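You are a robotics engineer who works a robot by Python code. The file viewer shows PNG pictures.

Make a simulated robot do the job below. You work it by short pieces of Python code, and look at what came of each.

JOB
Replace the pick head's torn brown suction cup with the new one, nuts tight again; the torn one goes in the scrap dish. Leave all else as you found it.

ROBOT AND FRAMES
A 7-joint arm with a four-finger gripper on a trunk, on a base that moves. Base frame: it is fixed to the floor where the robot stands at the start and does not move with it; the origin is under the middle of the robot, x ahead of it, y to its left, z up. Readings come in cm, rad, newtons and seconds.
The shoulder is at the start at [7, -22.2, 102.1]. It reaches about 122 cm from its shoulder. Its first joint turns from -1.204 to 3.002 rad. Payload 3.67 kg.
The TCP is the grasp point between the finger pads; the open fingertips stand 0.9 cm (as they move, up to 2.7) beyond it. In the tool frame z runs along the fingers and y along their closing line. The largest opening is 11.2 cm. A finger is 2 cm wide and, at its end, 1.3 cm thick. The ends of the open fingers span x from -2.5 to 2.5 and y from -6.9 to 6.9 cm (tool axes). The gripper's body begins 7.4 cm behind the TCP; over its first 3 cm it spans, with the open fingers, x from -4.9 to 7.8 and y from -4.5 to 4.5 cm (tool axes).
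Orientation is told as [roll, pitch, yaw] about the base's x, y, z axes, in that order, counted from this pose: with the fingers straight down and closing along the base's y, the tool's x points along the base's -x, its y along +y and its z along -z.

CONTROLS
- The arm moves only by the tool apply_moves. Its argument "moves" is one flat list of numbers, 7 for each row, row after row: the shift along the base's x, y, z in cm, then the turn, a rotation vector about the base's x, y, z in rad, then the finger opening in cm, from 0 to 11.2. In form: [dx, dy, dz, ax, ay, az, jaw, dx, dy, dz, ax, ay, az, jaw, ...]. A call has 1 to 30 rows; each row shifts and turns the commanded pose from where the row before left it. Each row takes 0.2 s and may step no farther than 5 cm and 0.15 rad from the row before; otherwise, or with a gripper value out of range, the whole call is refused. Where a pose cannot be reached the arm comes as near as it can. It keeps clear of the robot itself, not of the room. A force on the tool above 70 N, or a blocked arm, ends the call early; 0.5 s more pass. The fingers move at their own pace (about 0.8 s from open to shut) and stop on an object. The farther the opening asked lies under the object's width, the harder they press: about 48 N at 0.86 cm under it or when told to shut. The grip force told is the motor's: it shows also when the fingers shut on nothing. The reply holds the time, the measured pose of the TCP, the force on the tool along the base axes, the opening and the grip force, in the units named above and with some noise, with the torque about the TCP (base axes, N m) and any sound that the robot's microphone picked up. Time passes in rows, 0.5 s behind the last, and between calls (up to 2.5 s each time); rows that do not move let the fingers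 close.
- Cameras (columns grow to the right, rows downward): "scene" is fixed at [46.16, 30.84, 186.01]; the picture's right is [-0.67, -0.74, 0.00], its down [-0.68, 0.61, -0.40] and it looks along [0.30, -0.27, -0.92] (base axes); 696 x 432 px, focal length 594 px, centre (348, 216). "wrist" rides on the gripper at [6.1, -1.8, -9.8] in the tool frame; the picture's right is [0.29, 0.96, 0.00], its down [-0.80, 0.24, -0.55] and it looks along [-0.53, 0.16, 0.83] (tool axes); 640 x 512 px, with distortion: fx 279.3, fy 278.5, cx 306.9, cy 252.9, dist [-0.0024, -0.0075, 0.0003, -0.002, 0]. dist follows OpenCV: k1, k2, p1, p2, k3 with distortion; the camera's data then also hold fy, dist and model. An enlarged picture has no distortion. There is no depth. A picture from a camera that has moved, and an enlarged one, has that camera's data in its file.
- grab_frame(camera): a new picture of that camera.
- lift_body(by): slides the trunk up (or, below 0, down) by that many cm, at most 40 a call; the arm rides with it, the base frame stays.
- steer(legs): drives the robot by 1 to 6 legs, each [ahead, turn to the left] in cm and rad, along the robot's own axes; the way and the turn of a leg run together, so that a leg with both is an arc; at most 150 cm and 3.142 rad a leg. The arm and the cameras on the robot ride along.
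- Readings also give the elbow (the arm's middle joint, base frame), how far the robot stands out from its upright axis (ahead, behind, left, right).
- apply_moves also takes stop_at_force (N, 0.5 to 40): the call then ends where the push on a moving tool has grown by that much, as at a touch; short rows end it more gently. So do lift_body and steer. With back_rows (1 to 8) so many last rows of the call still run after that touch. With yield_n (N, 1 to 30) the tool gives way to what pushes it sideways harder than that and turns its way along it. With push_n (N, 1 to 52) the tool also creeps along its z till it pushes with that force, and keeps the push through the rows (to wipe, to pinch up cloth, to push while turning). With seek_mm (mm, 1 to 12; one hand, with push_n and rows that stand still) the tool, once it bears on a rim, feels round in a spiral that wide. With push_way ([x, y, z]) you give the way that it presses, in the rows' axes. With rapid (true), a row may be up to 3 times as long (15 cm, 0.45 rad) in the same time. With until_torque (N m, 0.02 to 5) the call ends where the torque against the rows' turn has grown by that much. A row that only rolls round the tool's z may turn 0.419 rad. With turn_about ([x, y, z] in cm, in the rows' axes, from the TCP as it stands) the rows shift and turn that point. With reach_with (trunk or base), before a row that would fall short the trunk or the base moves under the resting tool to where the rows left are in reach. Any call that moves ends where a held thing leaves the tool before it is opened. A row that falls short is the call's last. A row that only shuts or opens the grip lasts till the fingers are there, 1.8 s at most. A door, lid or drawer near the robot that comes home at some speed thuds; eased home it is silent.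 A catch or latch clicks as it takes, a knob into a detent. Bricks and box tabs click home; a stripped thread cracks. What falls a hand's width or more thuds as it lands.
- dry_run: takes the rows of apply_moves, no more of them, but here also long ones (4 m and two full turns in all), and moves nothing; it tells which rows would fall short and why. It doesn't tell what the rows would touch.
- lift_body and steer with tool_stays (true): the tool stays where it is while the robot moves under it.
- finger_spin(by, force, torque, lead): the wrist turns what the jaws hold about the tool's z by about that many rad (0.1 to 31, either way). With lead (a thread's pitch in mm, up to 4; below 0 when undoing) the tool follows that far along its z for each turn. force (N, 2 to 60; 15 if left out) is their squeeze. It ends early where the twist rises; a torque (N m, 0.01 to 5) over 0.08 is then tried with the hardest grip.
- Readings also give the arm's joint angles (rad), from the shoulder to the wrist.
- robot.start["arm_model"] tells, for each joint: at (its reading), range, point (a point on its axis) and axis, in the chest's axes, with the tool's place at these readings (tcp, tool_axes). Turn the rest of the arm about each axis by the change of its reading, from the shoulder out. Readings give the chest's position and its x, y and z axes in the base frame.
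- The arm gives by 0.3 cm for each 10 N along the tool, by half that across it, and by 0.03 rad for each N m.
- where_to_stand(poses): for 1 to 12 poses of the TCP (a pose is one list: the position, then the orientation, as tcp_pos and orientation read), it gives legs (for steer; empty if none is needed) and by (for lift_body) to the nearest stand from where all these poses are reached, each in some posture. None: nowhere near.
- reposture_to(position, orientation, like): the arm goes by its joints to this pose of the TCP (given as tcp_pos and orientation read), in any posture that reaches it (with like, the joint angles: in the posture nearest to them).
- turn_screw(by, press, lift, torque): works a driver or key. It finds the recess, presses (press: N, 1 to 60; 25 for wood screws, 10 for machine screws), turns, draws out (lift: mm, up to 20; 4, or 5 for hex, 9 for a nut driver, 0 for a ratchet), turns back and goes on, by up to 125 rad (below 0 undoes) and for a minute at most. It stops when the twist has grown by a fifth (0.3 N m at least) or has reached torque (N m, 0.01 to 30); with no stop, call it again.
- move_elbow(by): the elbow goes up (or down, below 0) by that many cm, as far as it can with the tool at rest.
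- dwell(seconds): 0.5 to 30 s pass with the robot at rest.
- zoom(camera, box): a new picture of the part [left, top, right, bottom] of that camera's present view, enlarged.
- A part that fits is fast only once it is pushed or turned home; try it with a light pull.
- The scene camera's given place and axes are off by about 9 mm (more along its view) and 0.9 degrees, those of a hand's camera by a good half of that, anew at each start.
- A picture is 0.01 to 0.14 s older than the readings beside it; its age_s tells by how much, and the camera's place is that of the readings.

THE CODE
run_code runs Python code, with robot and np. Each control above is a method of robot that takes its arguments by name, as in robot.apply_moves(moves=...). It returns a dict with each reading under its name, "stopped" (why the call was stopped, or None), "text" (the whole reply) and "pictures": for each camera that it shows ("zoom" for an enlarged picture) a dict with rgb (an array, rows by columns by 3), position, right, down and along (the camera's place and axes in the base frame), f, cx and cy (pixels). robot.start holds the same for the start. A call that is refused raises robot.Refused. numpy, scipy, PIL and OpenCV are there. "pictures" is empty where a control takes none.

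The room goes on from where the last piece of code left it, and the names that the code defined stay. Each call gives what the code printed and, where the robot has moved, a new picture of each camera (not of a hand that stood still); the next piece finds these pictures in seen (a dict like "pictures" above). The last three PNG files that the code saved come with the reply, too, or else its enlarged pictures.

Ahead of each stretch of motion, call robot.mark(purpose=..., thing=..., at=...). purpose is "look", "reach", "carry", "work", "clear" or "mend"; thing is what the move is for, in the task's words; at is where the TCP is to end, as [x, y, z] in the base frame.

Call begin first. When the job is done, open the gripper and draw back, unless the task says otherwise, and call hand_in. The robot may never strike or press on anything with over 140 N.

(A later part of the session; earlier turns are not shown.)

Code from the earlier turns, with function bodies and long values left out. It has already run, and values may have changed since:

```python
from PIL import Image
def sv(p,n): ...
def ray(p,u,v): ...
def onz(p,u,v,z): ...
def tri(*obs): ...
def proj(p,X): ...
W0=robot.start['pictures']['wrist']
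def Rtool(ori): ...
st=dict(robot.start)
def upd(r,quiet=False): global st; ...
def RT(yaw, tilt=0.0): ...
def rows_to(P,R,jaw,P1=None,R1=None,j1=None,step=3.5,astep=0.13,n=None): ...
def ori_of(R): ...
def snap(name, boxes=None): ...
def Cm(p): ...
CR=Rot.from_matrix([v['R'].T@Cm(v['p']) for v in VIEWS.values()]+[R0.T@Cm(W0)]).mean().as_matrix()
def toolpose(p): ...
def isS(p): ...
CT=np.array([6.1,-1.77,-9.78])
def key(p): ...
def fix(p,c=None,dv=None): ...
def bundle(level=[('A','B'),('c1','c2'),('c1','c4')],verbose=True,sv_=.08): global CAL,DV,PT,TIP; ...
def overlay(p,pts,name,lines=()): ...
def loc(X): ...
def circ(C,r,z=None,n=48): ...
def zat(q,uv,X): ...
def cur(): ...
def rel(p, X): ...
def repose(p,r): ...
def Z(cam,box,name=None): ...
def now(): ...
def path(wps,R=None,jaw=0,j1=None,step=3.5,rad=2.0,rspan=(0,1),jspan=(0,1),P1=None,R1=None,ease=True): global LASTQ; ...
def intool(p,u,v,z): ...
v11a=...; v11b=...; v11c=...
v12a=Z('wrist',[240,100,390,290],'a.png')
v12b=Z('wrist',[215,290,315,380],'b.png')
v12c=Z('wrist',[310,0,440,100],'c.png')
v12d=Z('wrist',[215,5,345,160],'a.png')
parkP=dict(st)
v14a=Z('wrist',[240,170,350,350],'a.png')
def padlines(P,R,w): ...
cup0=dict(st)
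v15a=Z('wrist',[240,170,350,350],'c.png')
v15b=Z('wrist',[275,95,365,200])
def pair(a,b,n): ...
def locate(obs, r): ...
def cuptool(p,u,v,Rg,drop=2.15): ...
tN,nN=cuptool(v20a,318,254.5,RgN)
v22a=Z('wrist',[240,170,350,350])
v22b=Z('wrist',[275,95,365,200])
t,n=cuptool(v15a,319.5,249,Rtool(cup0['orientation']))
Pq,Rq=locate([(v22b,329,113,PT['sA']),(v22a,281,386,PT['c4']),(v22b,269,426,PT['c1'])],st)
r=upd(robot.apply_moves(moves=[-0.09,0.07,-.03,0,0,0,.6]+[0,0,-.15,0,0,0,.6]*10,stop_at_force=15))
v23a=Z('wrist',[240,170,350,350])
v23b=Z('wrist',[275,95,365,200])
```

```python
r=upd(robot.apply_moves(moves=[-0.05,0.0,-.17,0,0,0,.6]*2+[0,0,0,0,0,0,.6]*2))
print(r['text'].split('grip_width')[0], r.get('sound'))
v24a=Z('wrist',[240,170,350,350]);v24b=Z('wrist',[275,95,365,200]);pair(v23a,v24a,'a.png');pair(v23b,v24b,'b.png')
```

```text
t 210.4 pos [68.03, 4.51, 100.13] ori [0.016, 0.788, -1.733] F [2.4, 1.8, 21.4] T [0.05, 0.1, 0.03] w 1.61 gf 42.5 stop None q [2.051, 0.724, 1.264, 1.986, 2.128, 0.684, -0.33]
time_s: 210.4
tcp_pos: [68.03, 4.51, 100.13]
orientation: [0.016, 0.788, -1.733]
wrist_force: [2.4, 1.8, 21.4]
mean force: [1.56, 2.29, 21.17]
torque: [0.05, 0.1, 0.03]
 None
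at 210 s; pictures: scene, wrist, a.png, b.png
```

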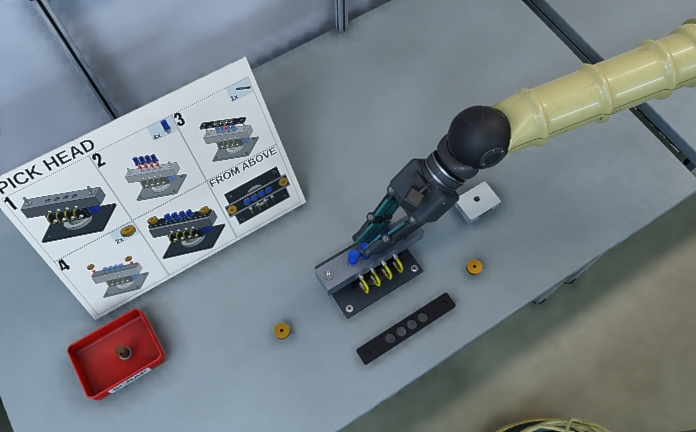

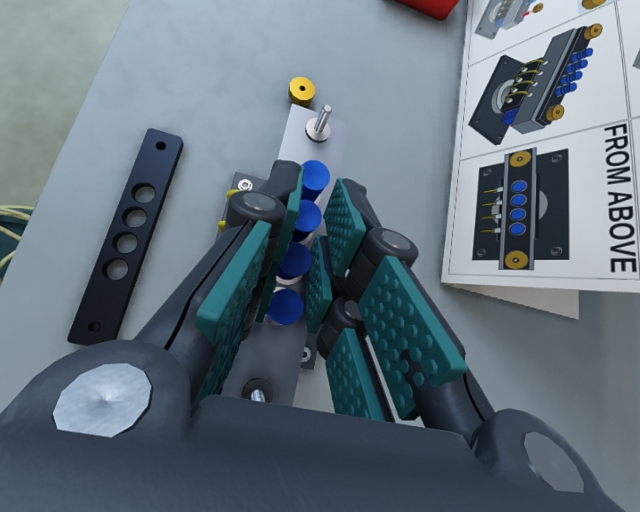

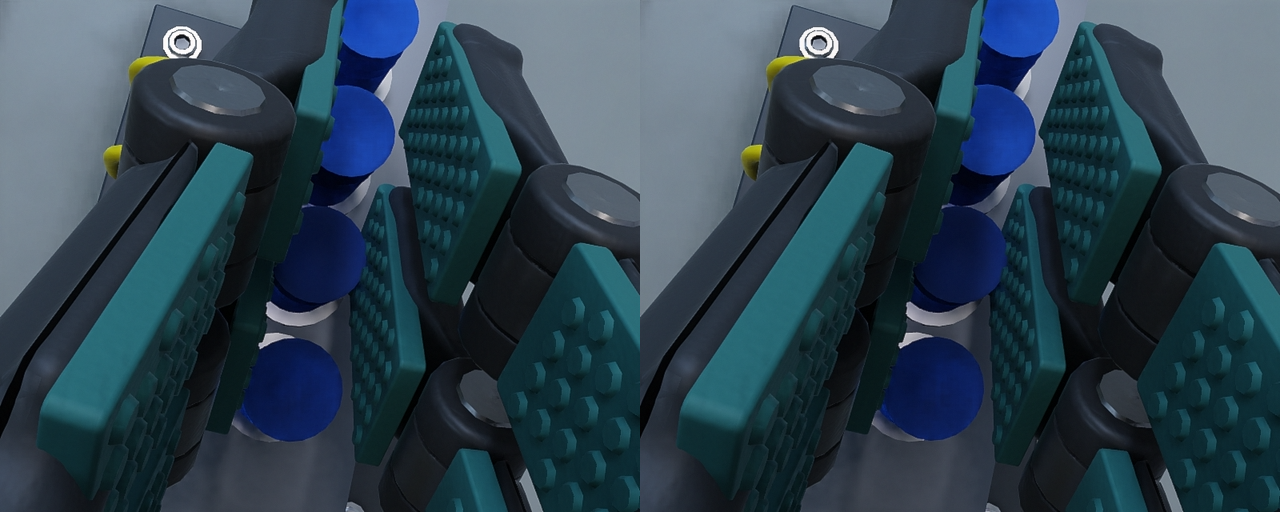

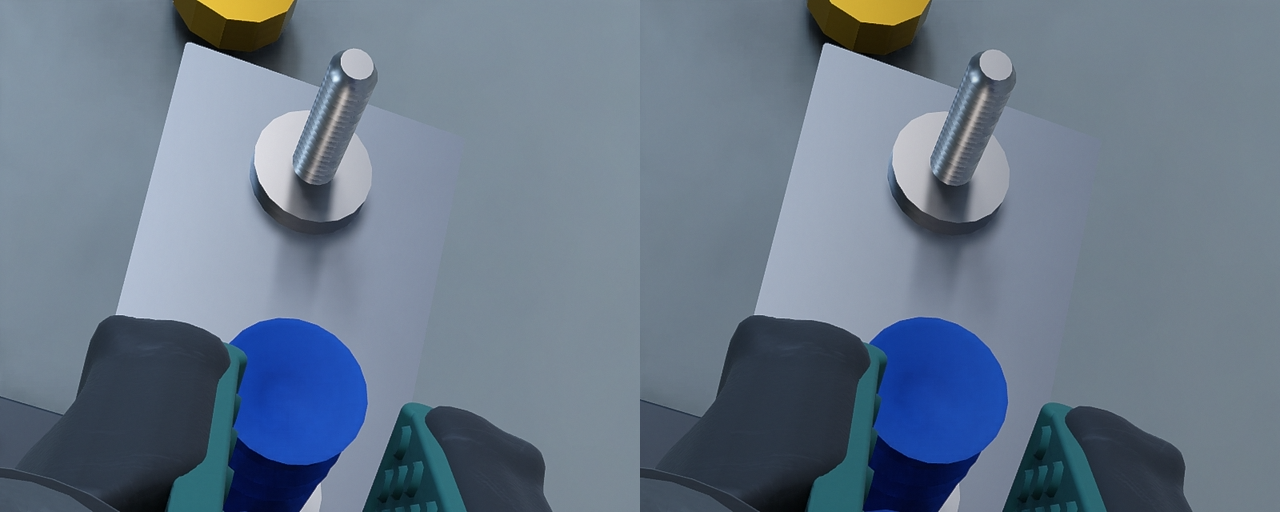

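```python
r=upd(robot.apply_moves(moves=[0.02,0.0,.25,0,0,0,.6]*4+[0,0,0,0,0,0,.6]*3))
print(r['text'].split('grip_width')[0])
v25a=Z('wrist',[240,170,350,350]);v25b=Z('wrist',[275,95,365,200]);pair(v15b,v25b,'b.png')
```

```text
t 211.9 pos [68.09, 4.57, 100.17] ori [0.008, 0.779, -1.738] F [-0.9, -1.4, -2.3] T [-0.11, 0.09, -0.01] w 1.61 gf 42.8 stop None q [2.053, 0.717, 1.265, 1.981, 2.133, 0.698, -0.328]
time_s: 211.9
tcp_pos: [68.09, 4.57, 100.17]
orientation: [0.008, 0.779, -1.738]
wrist_force: [-0.9, -1.4, -2.3]
mean force: [-1.69, -1.61, -2.29]
torque: [-0.11, 0.09, -0.01]
at 212 s; pictures: scene, wrist, b.png
```

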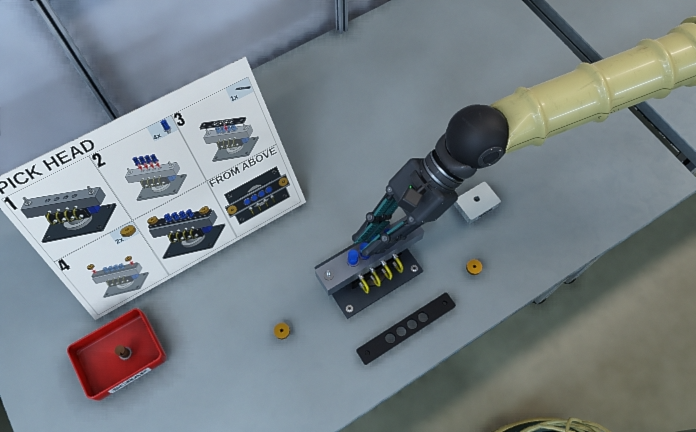

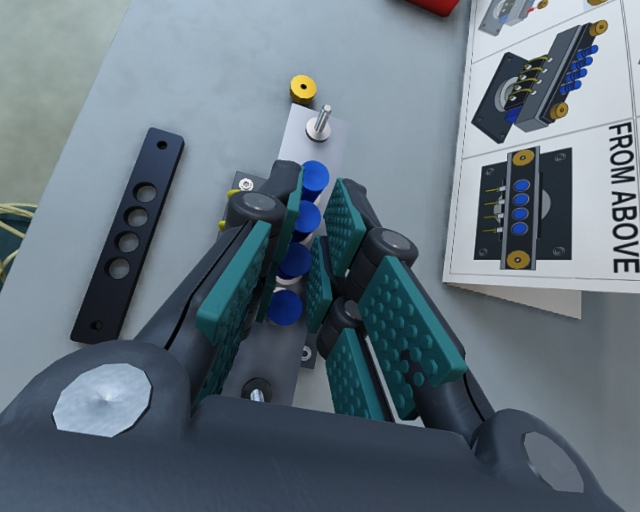

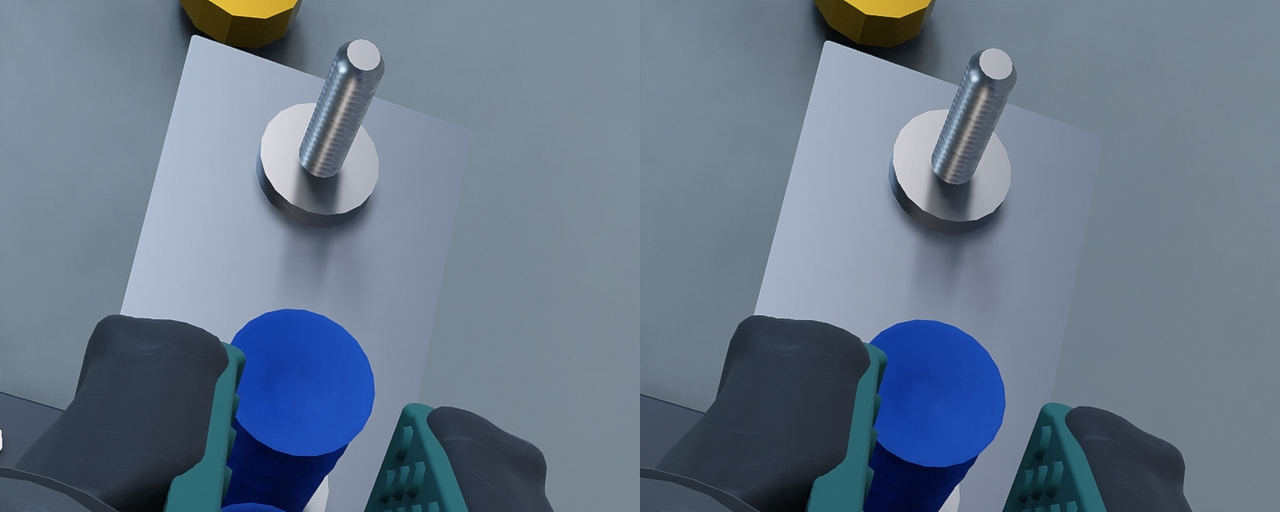

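```python
r=upd(robot.apply_moves(moves=[-0.04,-0.02,-.3,0,0,0,.6]))
robot.mark(purpose='clear',thing='new suction cup',at=[68.1,4.5,103.5])
r=upd(robot.apply_moves(moves=[0,0,0.1,0,0,0,3.0,0,0,0,0,0,0,3.0]))
v26a=Z('wrist',[240,170,350,350]);pair(v14a,v26a,'c.png')
def fake(P,R):
    p=dict(W0);p['position']=np.array(P)+R@CT;p['right'],p['down'],p['along']=(R@CR).T;return fix(p)
PP=np.array(parkP['tcp_pos']);RP=Rtool(parkP['orientation'])
for z in (100,97,94,91): print(z,[proj(fake([*PP[:2],z],RP),PT[c]-[0,0,h]) for c in ('c2','c3') for h in (0,2.8)])
robot.mark(purpose='reach',thing='keeper plate',at=[float(x) for x in PP])
P,R=now()
m=path([P+[0,0,3.6],[*PP[:2],103.4],[*PP[:2],90.6]],RP,3.9,j1=3.0,rad=3,step=3.0,rspan=(.15,.7),jspan=(.1,.6));print(LASTQ[:8])
r=upd(robot.apply_moves(moves=m))
s7=Z('scene',[340,215,410,275],'b.png');v27a=Z('wrist',[240,100,390,290],'a.png')
```

```text
t 212.4 pos [68.07, 4.54, 100.13] ori [0.01, 0.784, -1.737] F [-1.4, -0.4, 2.0] T [0.0, 0.06, 0.03] w 1.61 gf 42.6 stop None q [2.051, 0.721, 1.265, 1.983, 2.131, 0.693, -0.33]
t 212.8 pos [68.03, 4.42, 100.04] ori [0.008, 0.784, -1.738] F [-1.0, -0.3, -0.3] T [0.01, -0.01, -0.01] w 2.96 gf 0.2 stop None q [2.051, 0.721, 1.264, 1.984, 2.129, 0.691, -0.328]
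100 [array([534.949, 272.98 ]), array([503.424, 244.498]), array([506.471, 303.404]), array([480.6  , 272.766])]
97 [array([581.576, 315.648]), array([537.58 , 275.369]), array([543.944, 348.184]), array([508.609, 305.946])]
94 [array([648.566, 379.069]), array([585.32 , 319.113]), array([596.79 , 412.738]), array([546.919, 351.766])]
91 [array([730.428, 469.419]), array([653.907, 384.308]), array([667.345, 505.889]), array([601.007, 418.001])]
[[ 68.03    4.42  100.04 ]
 [ 68.03    4.42  101.33 ]
 [ 67.896   4.459 102.614]
 [ 66.205   4.946 103.528]
 [ 63.491   5.729 103.546]
 [ 60.768   6.515 103.49 ]
 [ 58.121   7.278 103.277]
 [ 56.766   7.669 102.192]]
t 216.5 pos [56.45, 7.9, 90.62] ori [-0.002, 0.005, -1.743] F [0.2, -0.3, -0.3] T [-0.01, -0.01, -0.05] w 3.83 gf 0.1 stop None q [2.264, 0.307, 1.066, 2.035, 2.105, 1.096, 0.024]
at 216 s; pictures: scene, wrist, c.png, b.png, a.png
```

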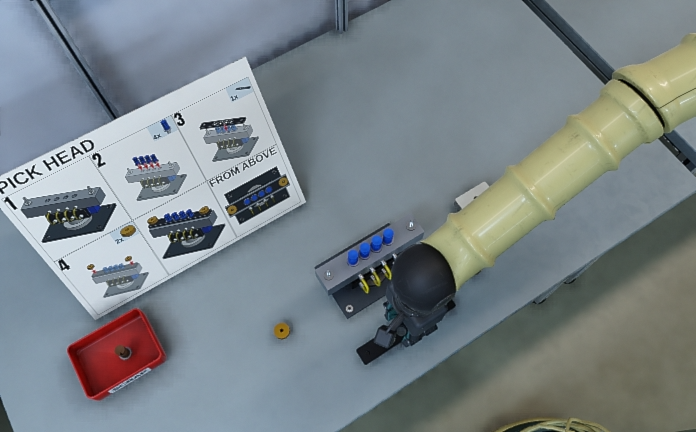

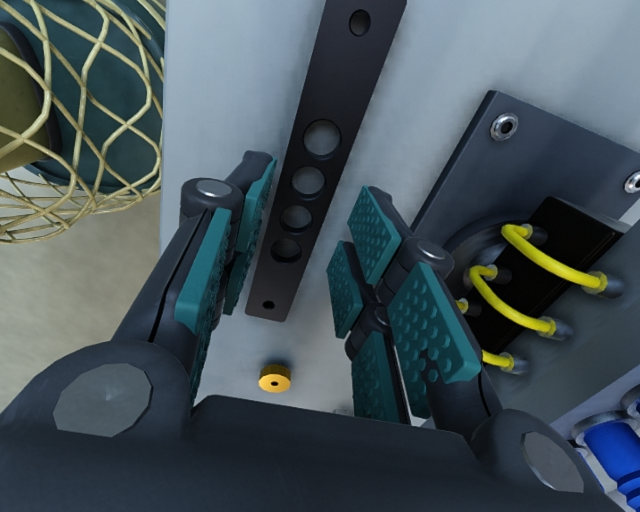

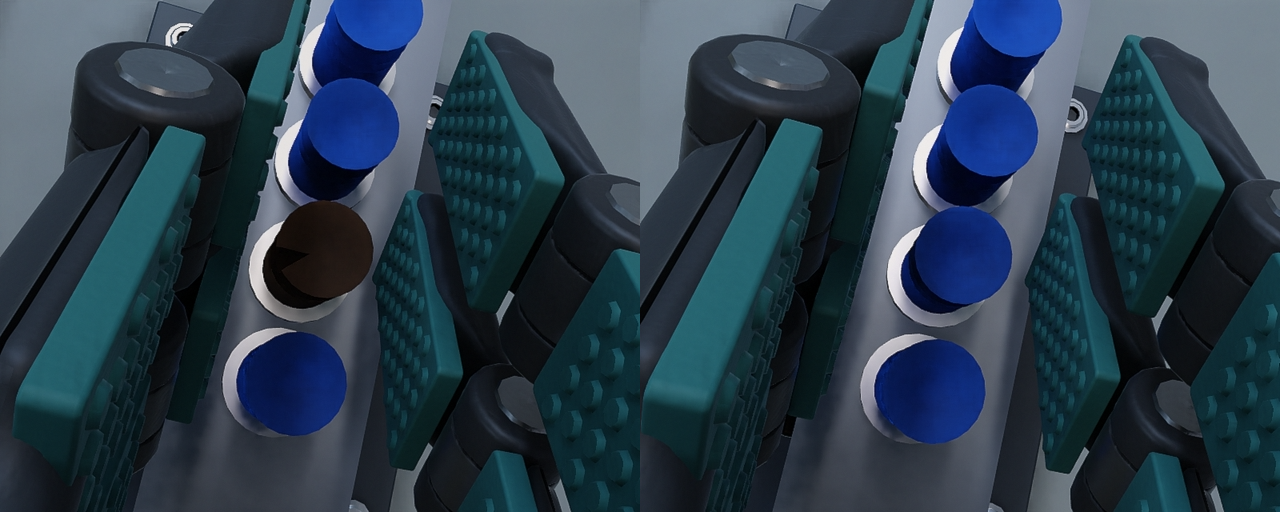

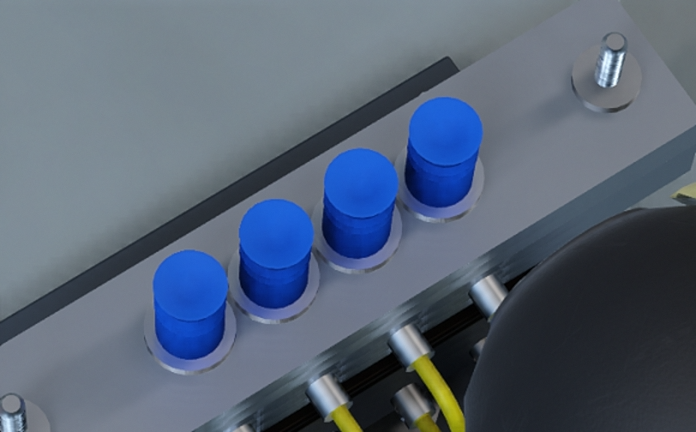

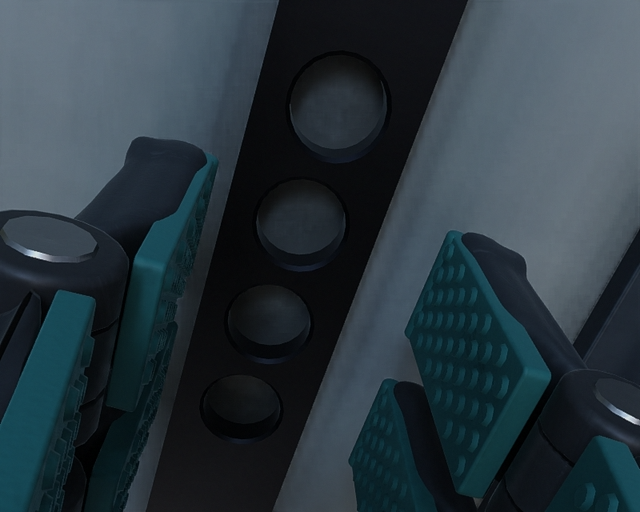

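```python
r=upd(robot.apply_moves(moves=[-.06/3,-.12/3,-2.82/3,0,0,0,3.85]*3,stop_at_force=6))
r=upd(robot.apply_moves(moves=[0,0,0,0,0,0,2.1]));plate2=dict(st)
v28a=Z('wrist',[240,100,390,290]);v28b=Z('wrist',[215,290,315,380]);v28c=Z('wrist',[310,0,440,100])
pair(v12a,v28a,'a.png');pair(v12b,v28b,'b.png');pair(v12c,v28c,'c.png')
```

```text
t 218.0 pos [56.41, 7.88, 87.65] ori [-0.002, 0.005, -1.743] F [0.3, -0.3, 0.0] T [-0.02, 0.03, -0.04] w 3.83 gf 0.0 stop None q [2.236, 0.295, 1.038, 2.049, 2.065, 1.056, 0.047]
t 218.6 pos [56.52, 7.67, 87.75] ori [-0.002, 0.005, -1.743] F [-0.2, -0.5, 0.9] T [0.12, -0.01, 0.04] w 2.99 gf 44.1 stop None q [2.236, 0.297, 1.038, 2.051, 2.065, 1.056, 0.045]
at 219 s; pictures: scene, wrist, a.png, b.png, c.png
```

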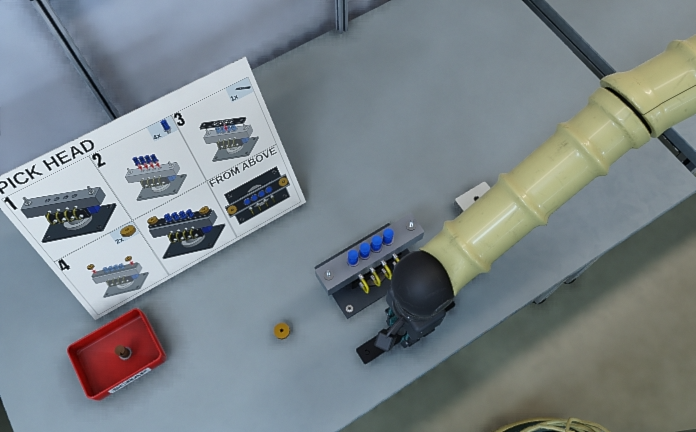

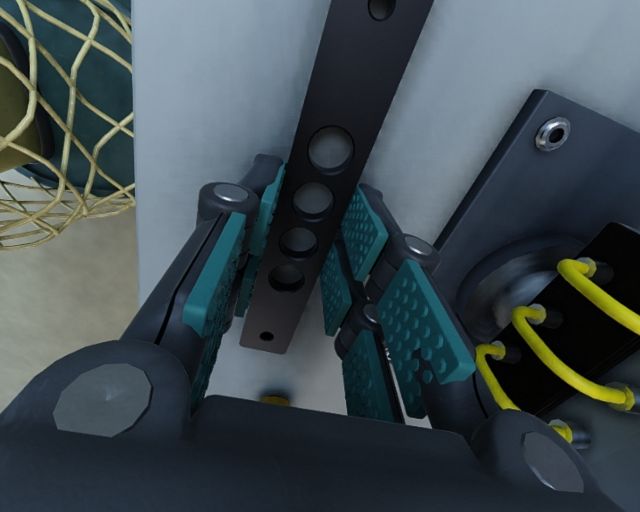

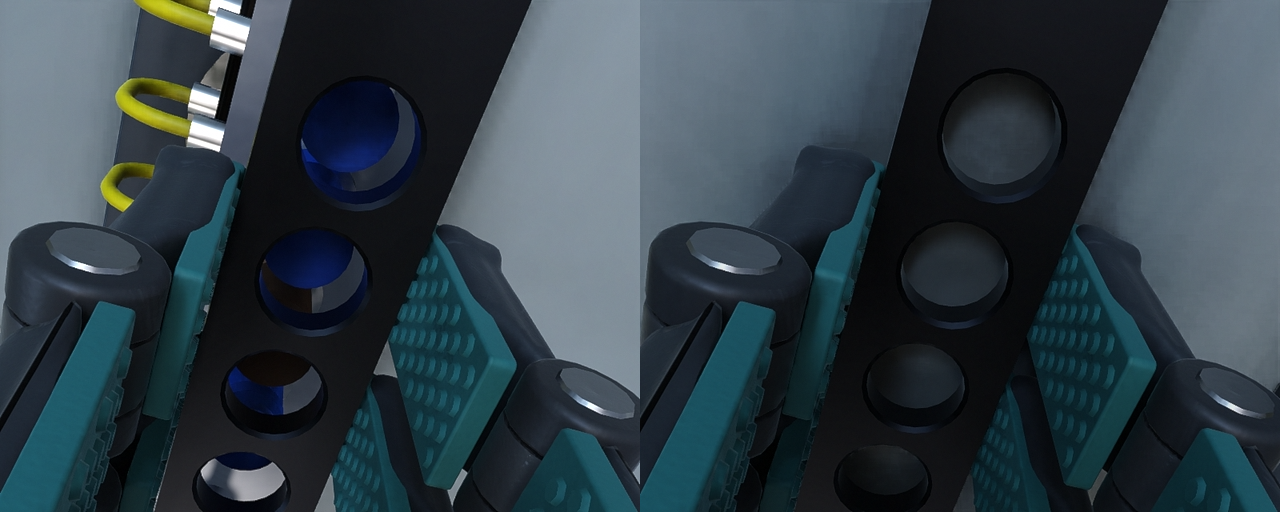

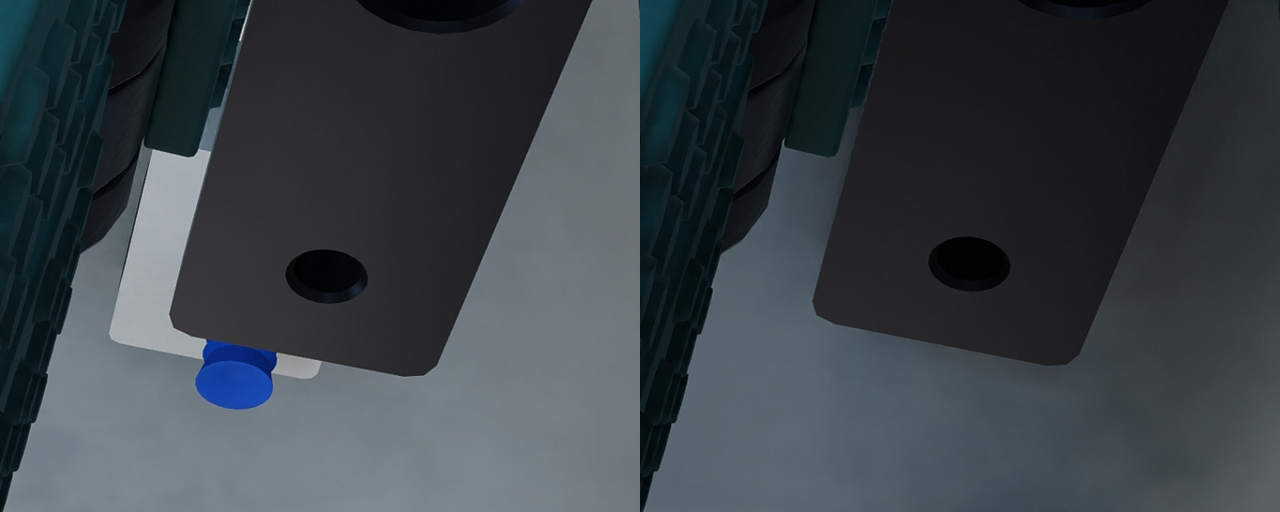

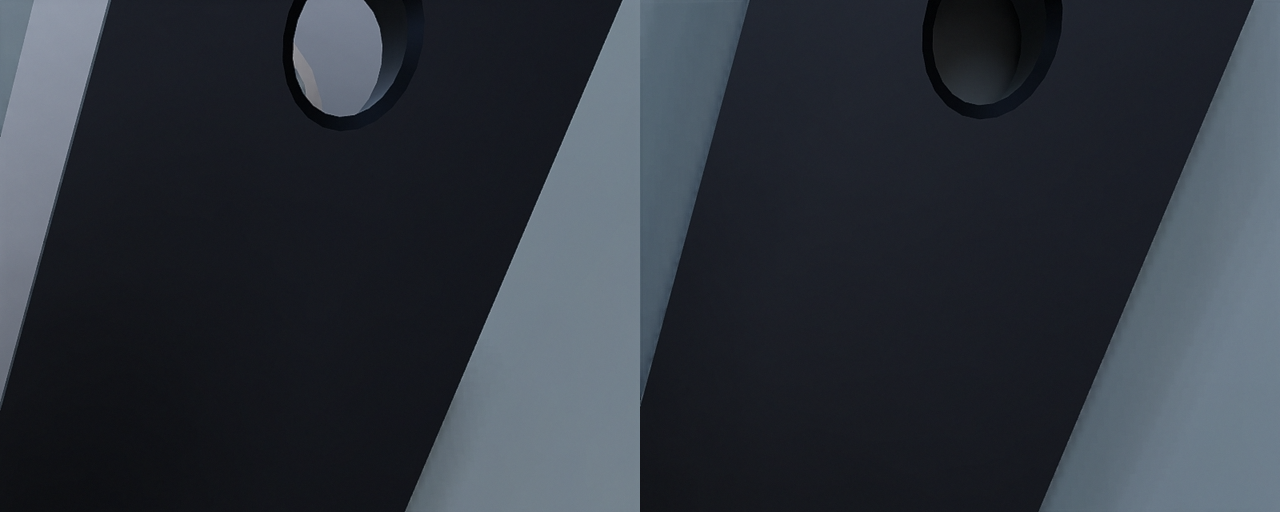

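```python
robot.mark(purpose='carry',thing='keeper plate',at=[68.33,5.42,97.95])
P,R=now();h=np.array([68.33,5.42,101.6]);RPl=Rtool([-0.002,0.003,-1.740])
m=path([[*P[:2],103.2],[*h[:2],103.2],h],RPl,2.1,rad=3,step=3.5,P1=(P+np.array([56.41,7.88,87.65]))/2)
r=upd(robot.apply_moves(moves=m))
v29a=Z('wrist',[240,100,390,290]);v29b=Z('wrist',[215,290,315,380]);v29c=Z('wrist',[310,0,440,100]);v29d=Z('wrist',[215,5,345,160])
pair(v12a,v29a,'a.png');pair(v12b,v29b,'b.png');pair(v12d,v29d,'c.png')
```

```text
t 221.7 pos [68.24, 5.34, 101.64] ori [0.0, 0.0, -1.742] F [0.7, 0.7, -1.2] T [0.02, 0.0, -0.02] w 2.99 gf 44.4 stop None q [2.267, 0.34, 1.115, 1.726, 2.203, 1.333, -0.246]
at 222 s; pictures: scene, wrist, a.png, b.png, c.png
```

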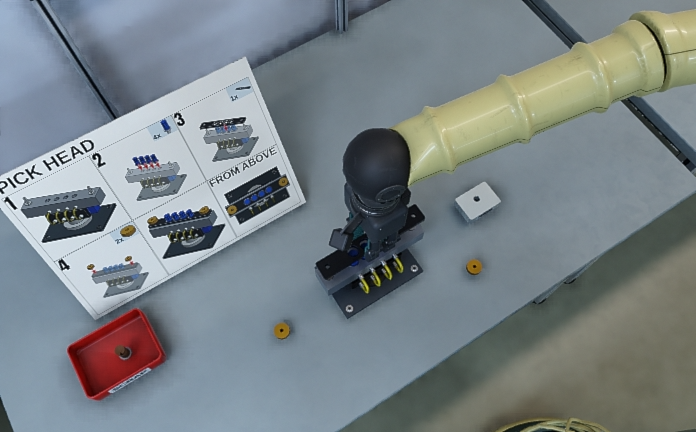

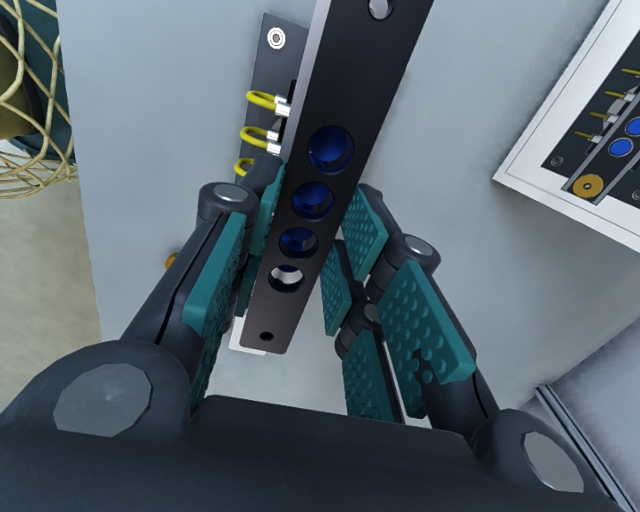

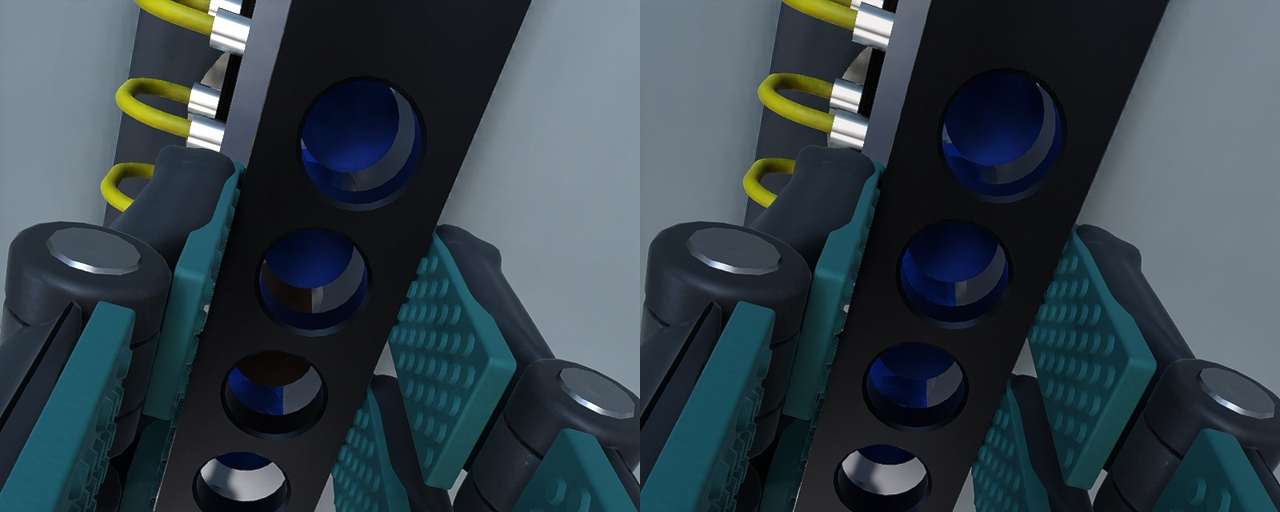

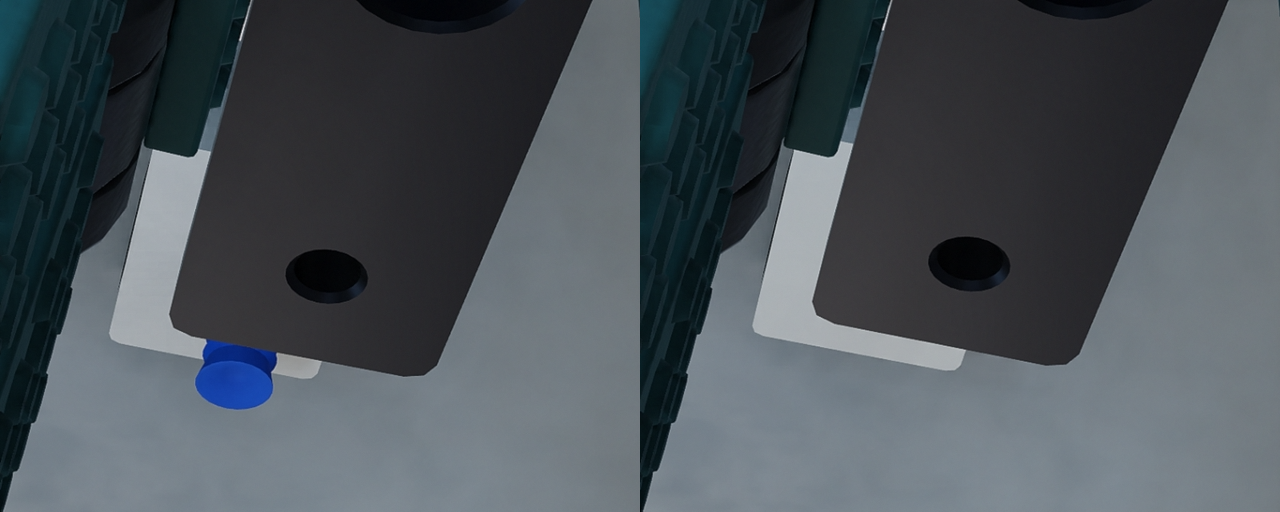

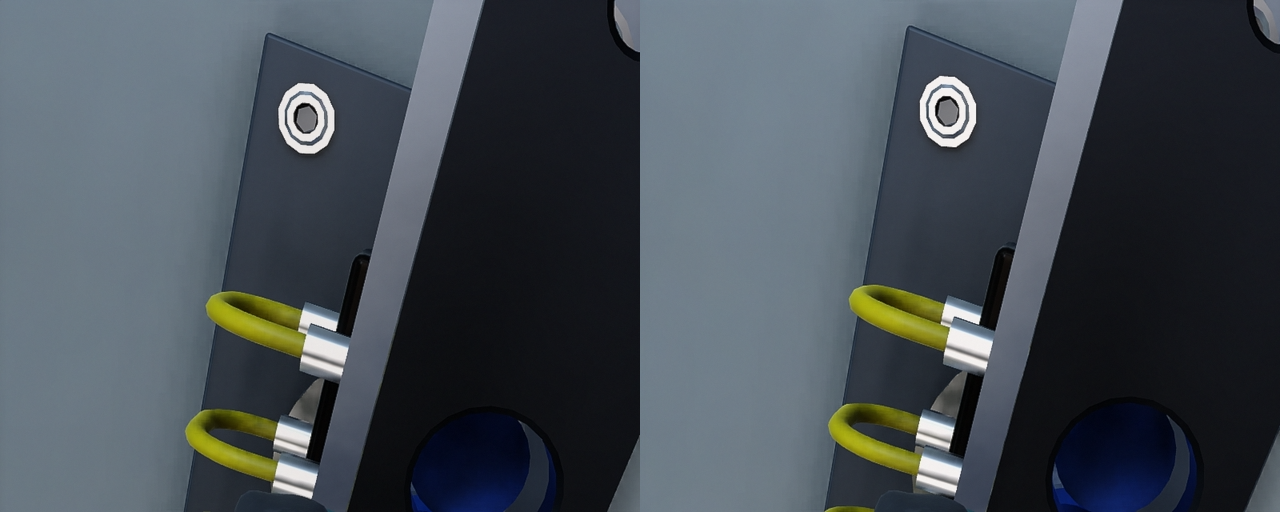

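```python
r=upd(robot.apply_moves(moves=[0.02,0.02,-.3,0,0,0,2.1]*2+[0,0,-.2,0,0,0,2.1]*17,stop_at_force=6))
v30a=Z('wrist',[240,100,390,290]);v30b=Z('wrist',[215,290,315,380]);v30c=Z('wrist',[310,0,440,100])
pair(v11a,v30a,'a.png');pair(v11b,v30b,'b.png');pair(v11c,v30c,'c.png')
```

```text
t 223.4 pos [68.44, 5.41, 100.71] ori [0.0, 0.0, -1.742] F [-1.0, -0.7, 0.2] T [-0.05, 0.02, -0.01] w 2.99 gf 44.3 stop stopped in row 6: the force on the tool changed by as much as was asked; the commanded pose now lies on the row's line, as far along as the tool got q [2.258, 0.339, 1.11, 1.731, 2.194, 1.321, -0.243]
at 223 s; pictures: scene, wrist, a.png, b.png, c.png
```

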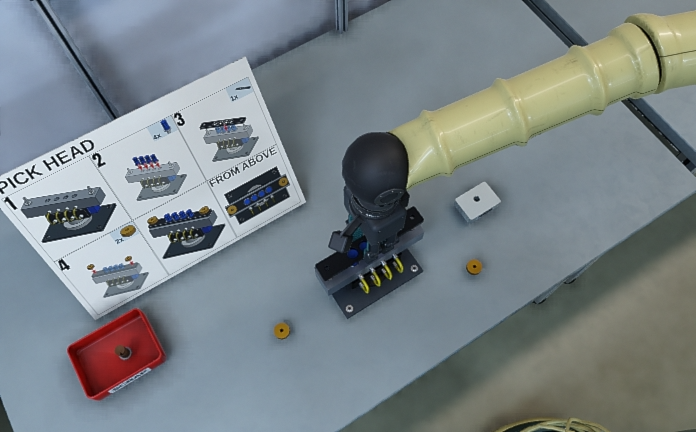

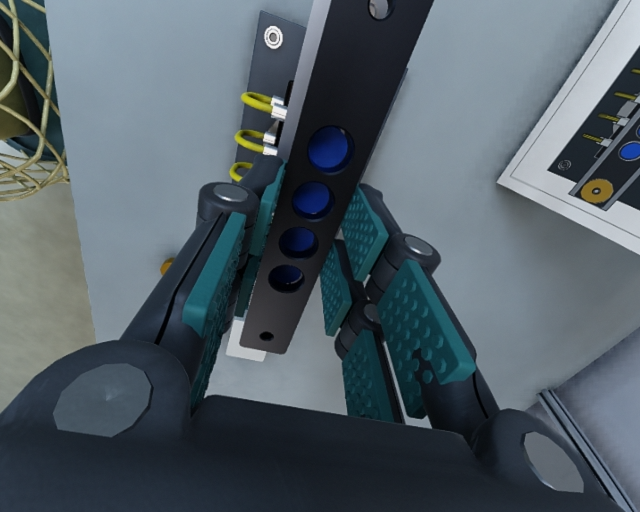

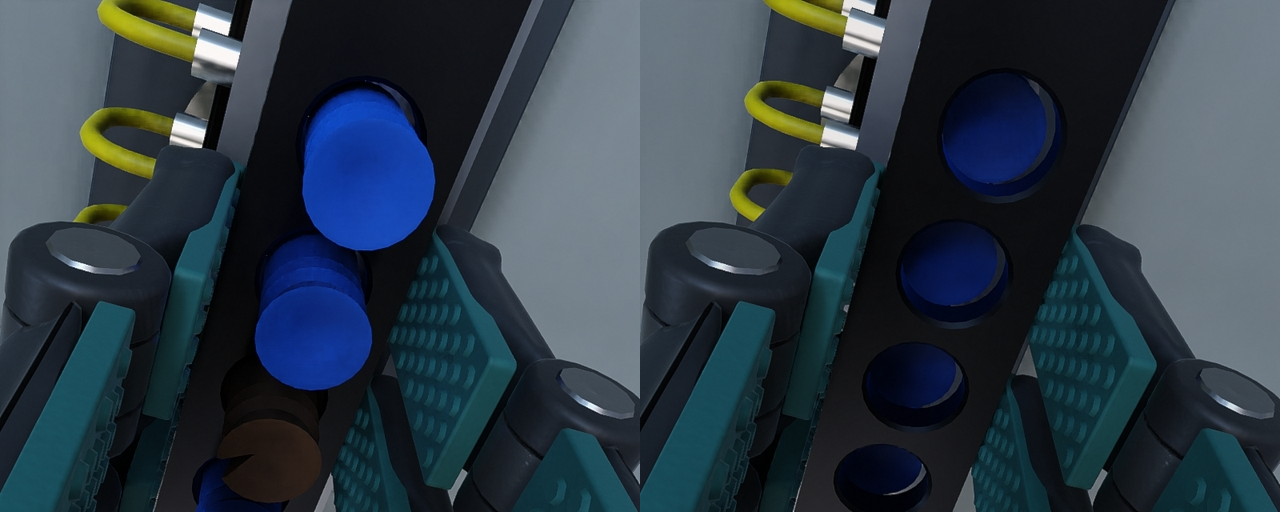

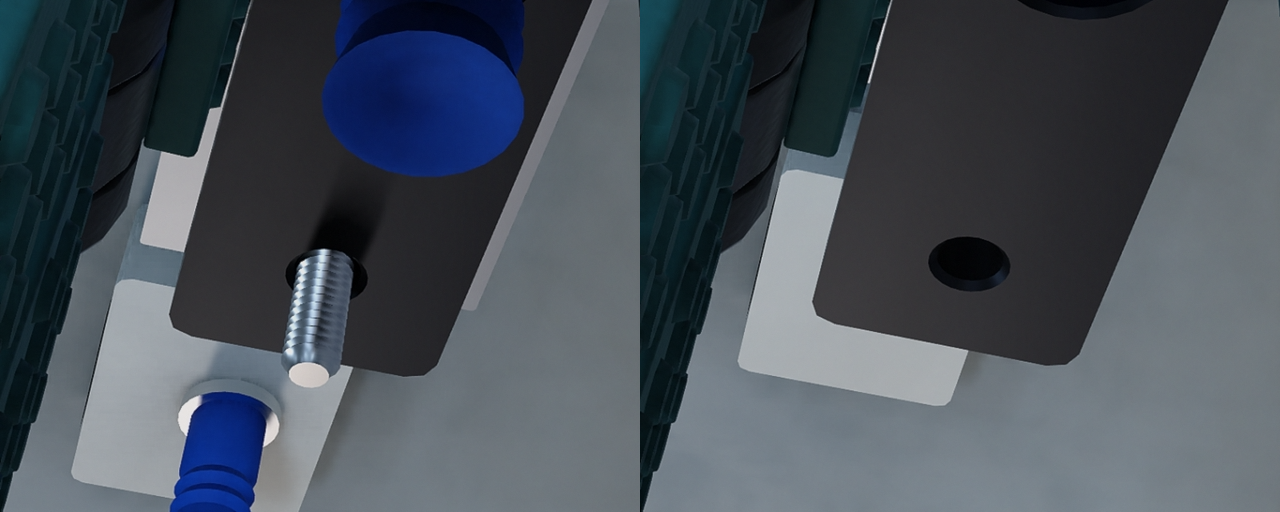

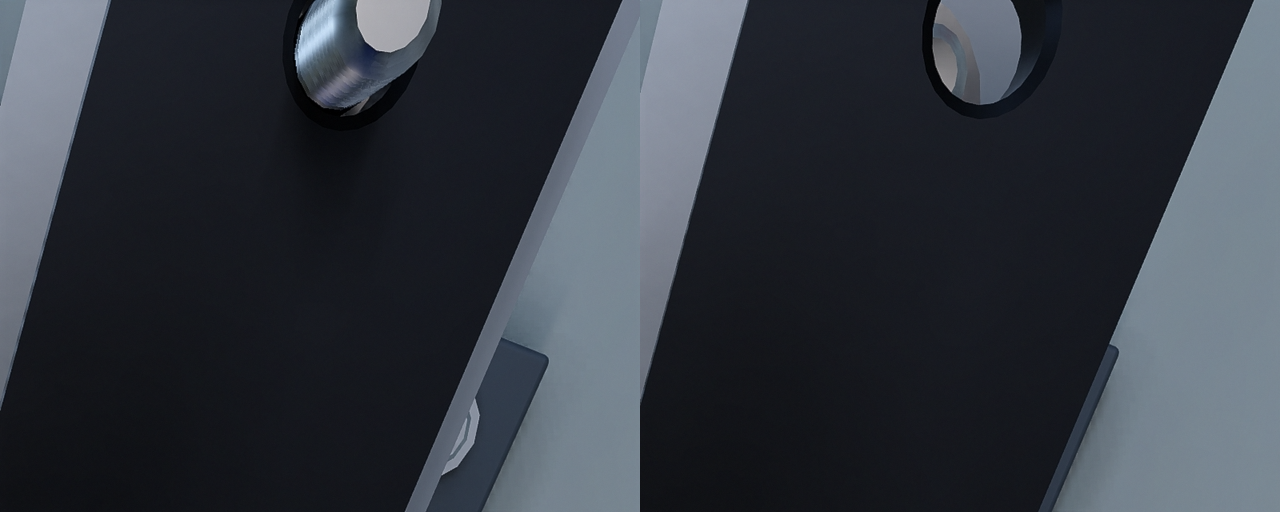

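```python
r=upd(robot.apply_moves(moves=[-0.13,0.02,.04,0,0,0,2.1]+[0,0,-.1,0,0,0,2.1]*3+[0,0,-.2,0,0,0,2.1]*15,stop_at_force=7))
v30a=Z('wrist',[240,100,390,290]);v30b=Z('wrist',[215,290,315,380]);v30c=Z('wrist',[310,0,440,100])
pair(v11a,v30a,'a.png');pair(v11b,v30b,'b.png');pair(v11c,v30c,'c.png')
```

```text
t 225.2 pos [68.19, 5.6, 100.76] ori [0.001, 0.001, -1.742] F [-0.6, -0.7, -1.1] T [-0.02, 0.0, 0.01] w 2.99 gf 44.7 stop stopped in row 6: the force on the tool changed by as much as was asked; the commanded pose now lies on the row's line, as far along as the tool got q [2.26, 0.34, 1.112, 1.737, 2.194, 1.319, -0.239]
at 225 s; pictures: scene, wrist, a.png, b.png, c.png
```

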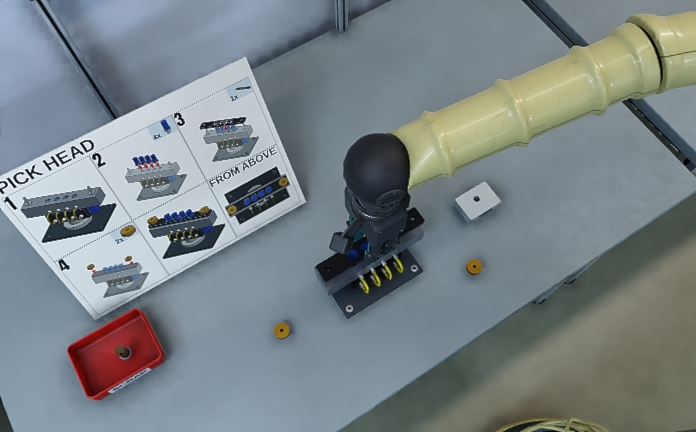

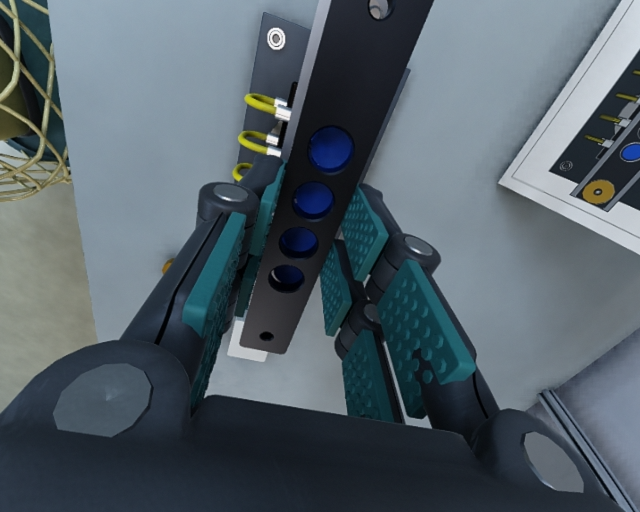

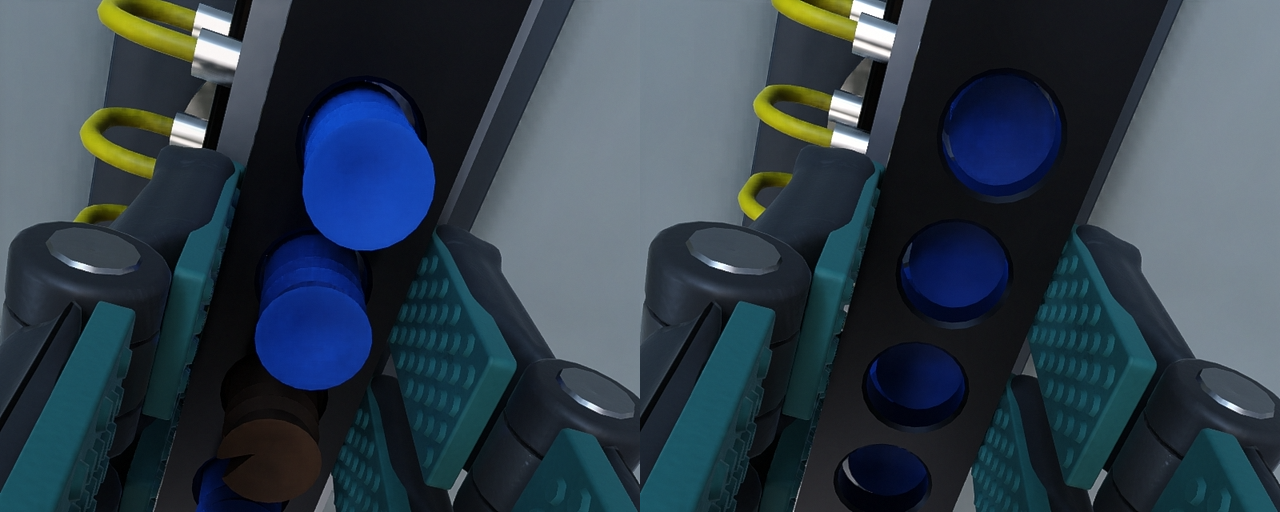

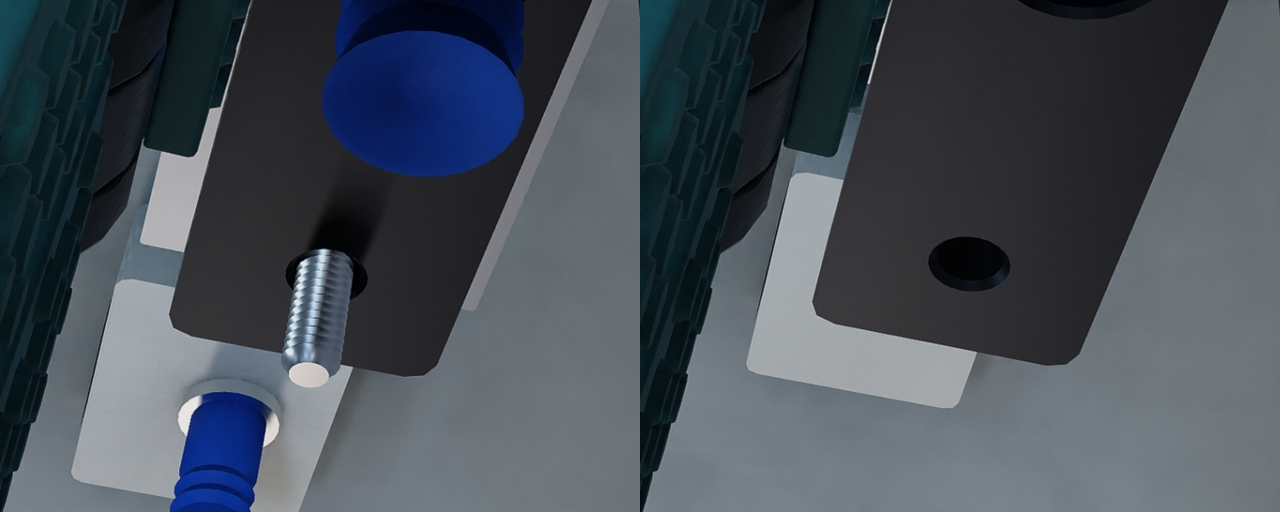

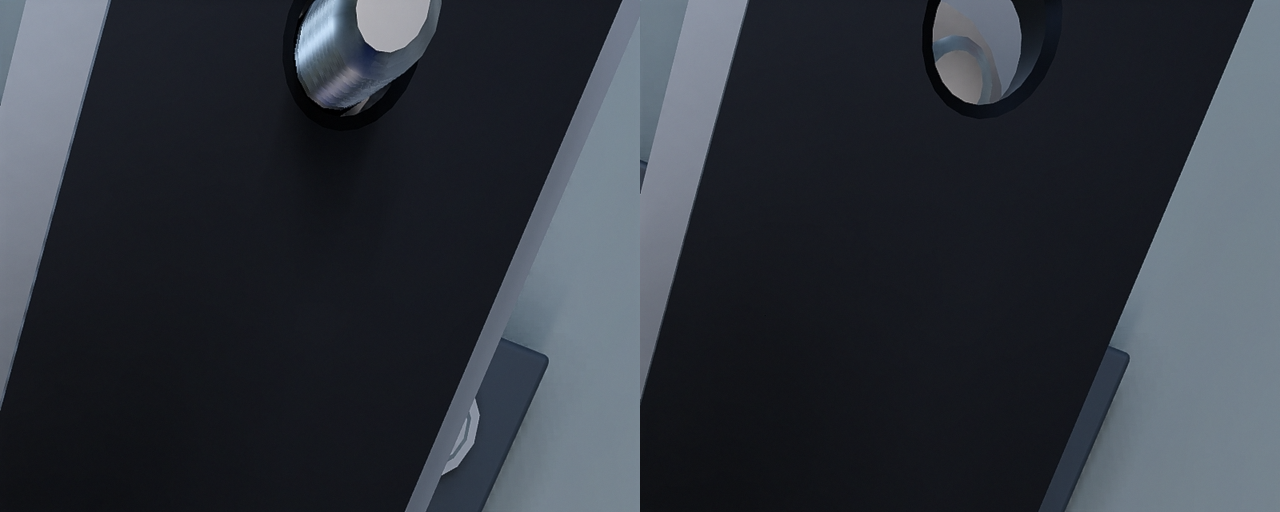

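```python
def bright(p,n,g=.55): Image.fromarray((255*(np.asarray(p['rgb'])/255.)**g).astype('uint8')).save(n)
v31a=Z('wrist',[275,118,375,228]);bright(v31a,'a.png');v31b=Z('wrist',[245,215,345,300]);bright(v31b,'b.png')
```

```text
at 225 s; pictures: a.png, b.png
```

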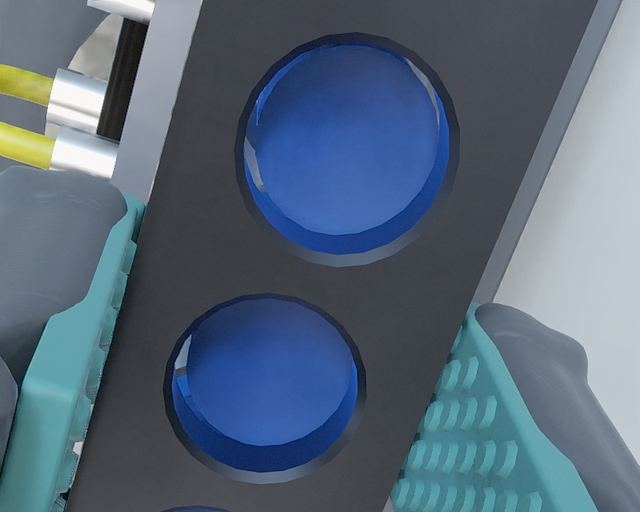

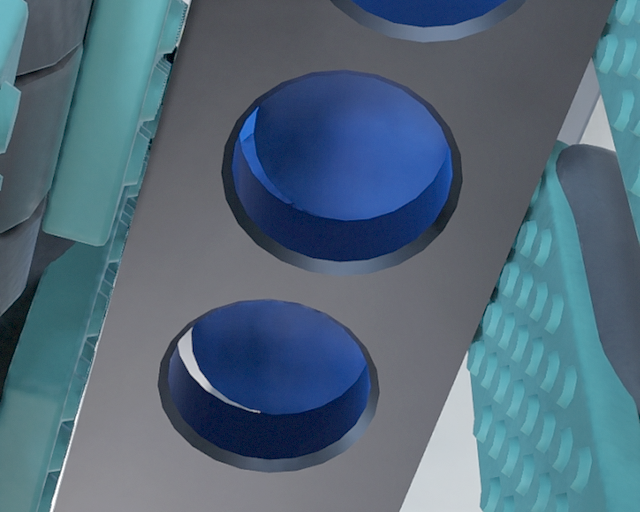

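```python
robot.mark(purpose='work',thing='keeper plate',at=[68.3,5.46,97.98])
r=upd(robot.apply_moves(moves=[0.05,-0.05,0,0,0,0,2.1]))
r=upd(robot.apply_moves(moves=[0,0,0,0,0,0,2.1]*3,push_n=9,seek_mm=2));print(r['text'])
v30a=Z('wrist',[240,100,390,290]);v30b=Z('wrist',[215,290,315,380]);v30c=Z('wrist',[310,0,440,100])
pair(v11a,v30a,'a.png');pair(v11b,v30b,'b.png');pair(v11c,v30c,'c.png')
```

```text
t 225.8 pos [68.21, 5.57, 100.77] ori [0.001, 0.0, -1.742] F [0.4, 0.0, 0.1] T [-0.02, 0.0, 0.04] w 2.99 gf 44.7 stop None q [2.26, 0.34, 1.112, 1.735, 2.194, 1.319, -0.239]
t 237.8 pos [68.37, 5.28, 98.12] ori [-0.002, 0.008, -1.738] F [-2.1, 5.2, 0.3] T [0.03, 0.09, -0.18] w 2.99 gf 44.2 stop stopped in row 3: it sank and bears again, or is held from two sides; the commanded pose is now the measured one q [2.232, 0.347, 1.1, 1.758, 2.166, 1.283, -0.229]
time_s: 237.8
tcp_pos: [68.37, 5.28, 98.12]
orientation: [-0.002, 0.008, -1.738]
wrist_force: [-2.1, 5.2, 0.3]
mean force: [0.27, 0.74, 5.36]
torque: [0.03, 0.09, -0.18]
grip_width: 2.99
grasp_force: 44.2
joint angles: [2.232, 0.347, 1.1, 1.758, 2.166, 1.283, -0.229]
elbow: [47.61, -36.48, 131.69]
joints allow a turn about the tool's z of: [3.665, -2.967]
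the tool went since the first touch: [0.01, -0.16, -0.02]
trunk travel left (down, up): [-46.9, 37.1]
robot x, y, heading: [-0.2, -0.12, 0.002]
stands out: [74.1, 28.0, 30.0, 45.3]
chest position: [0.01, -0.16, 102.03]
chest axes: [[1.0, -0.0004, 0.0], [0.0004, 1.0, -0.0002], [0.0, 0.0002, 1.0]]
stopped in row 3: it sank and bears again, or is held from two sides; the commanded pose is now the measured one
at 238 s; pictures: scene, wrist, a.png, b.png, c.png
```

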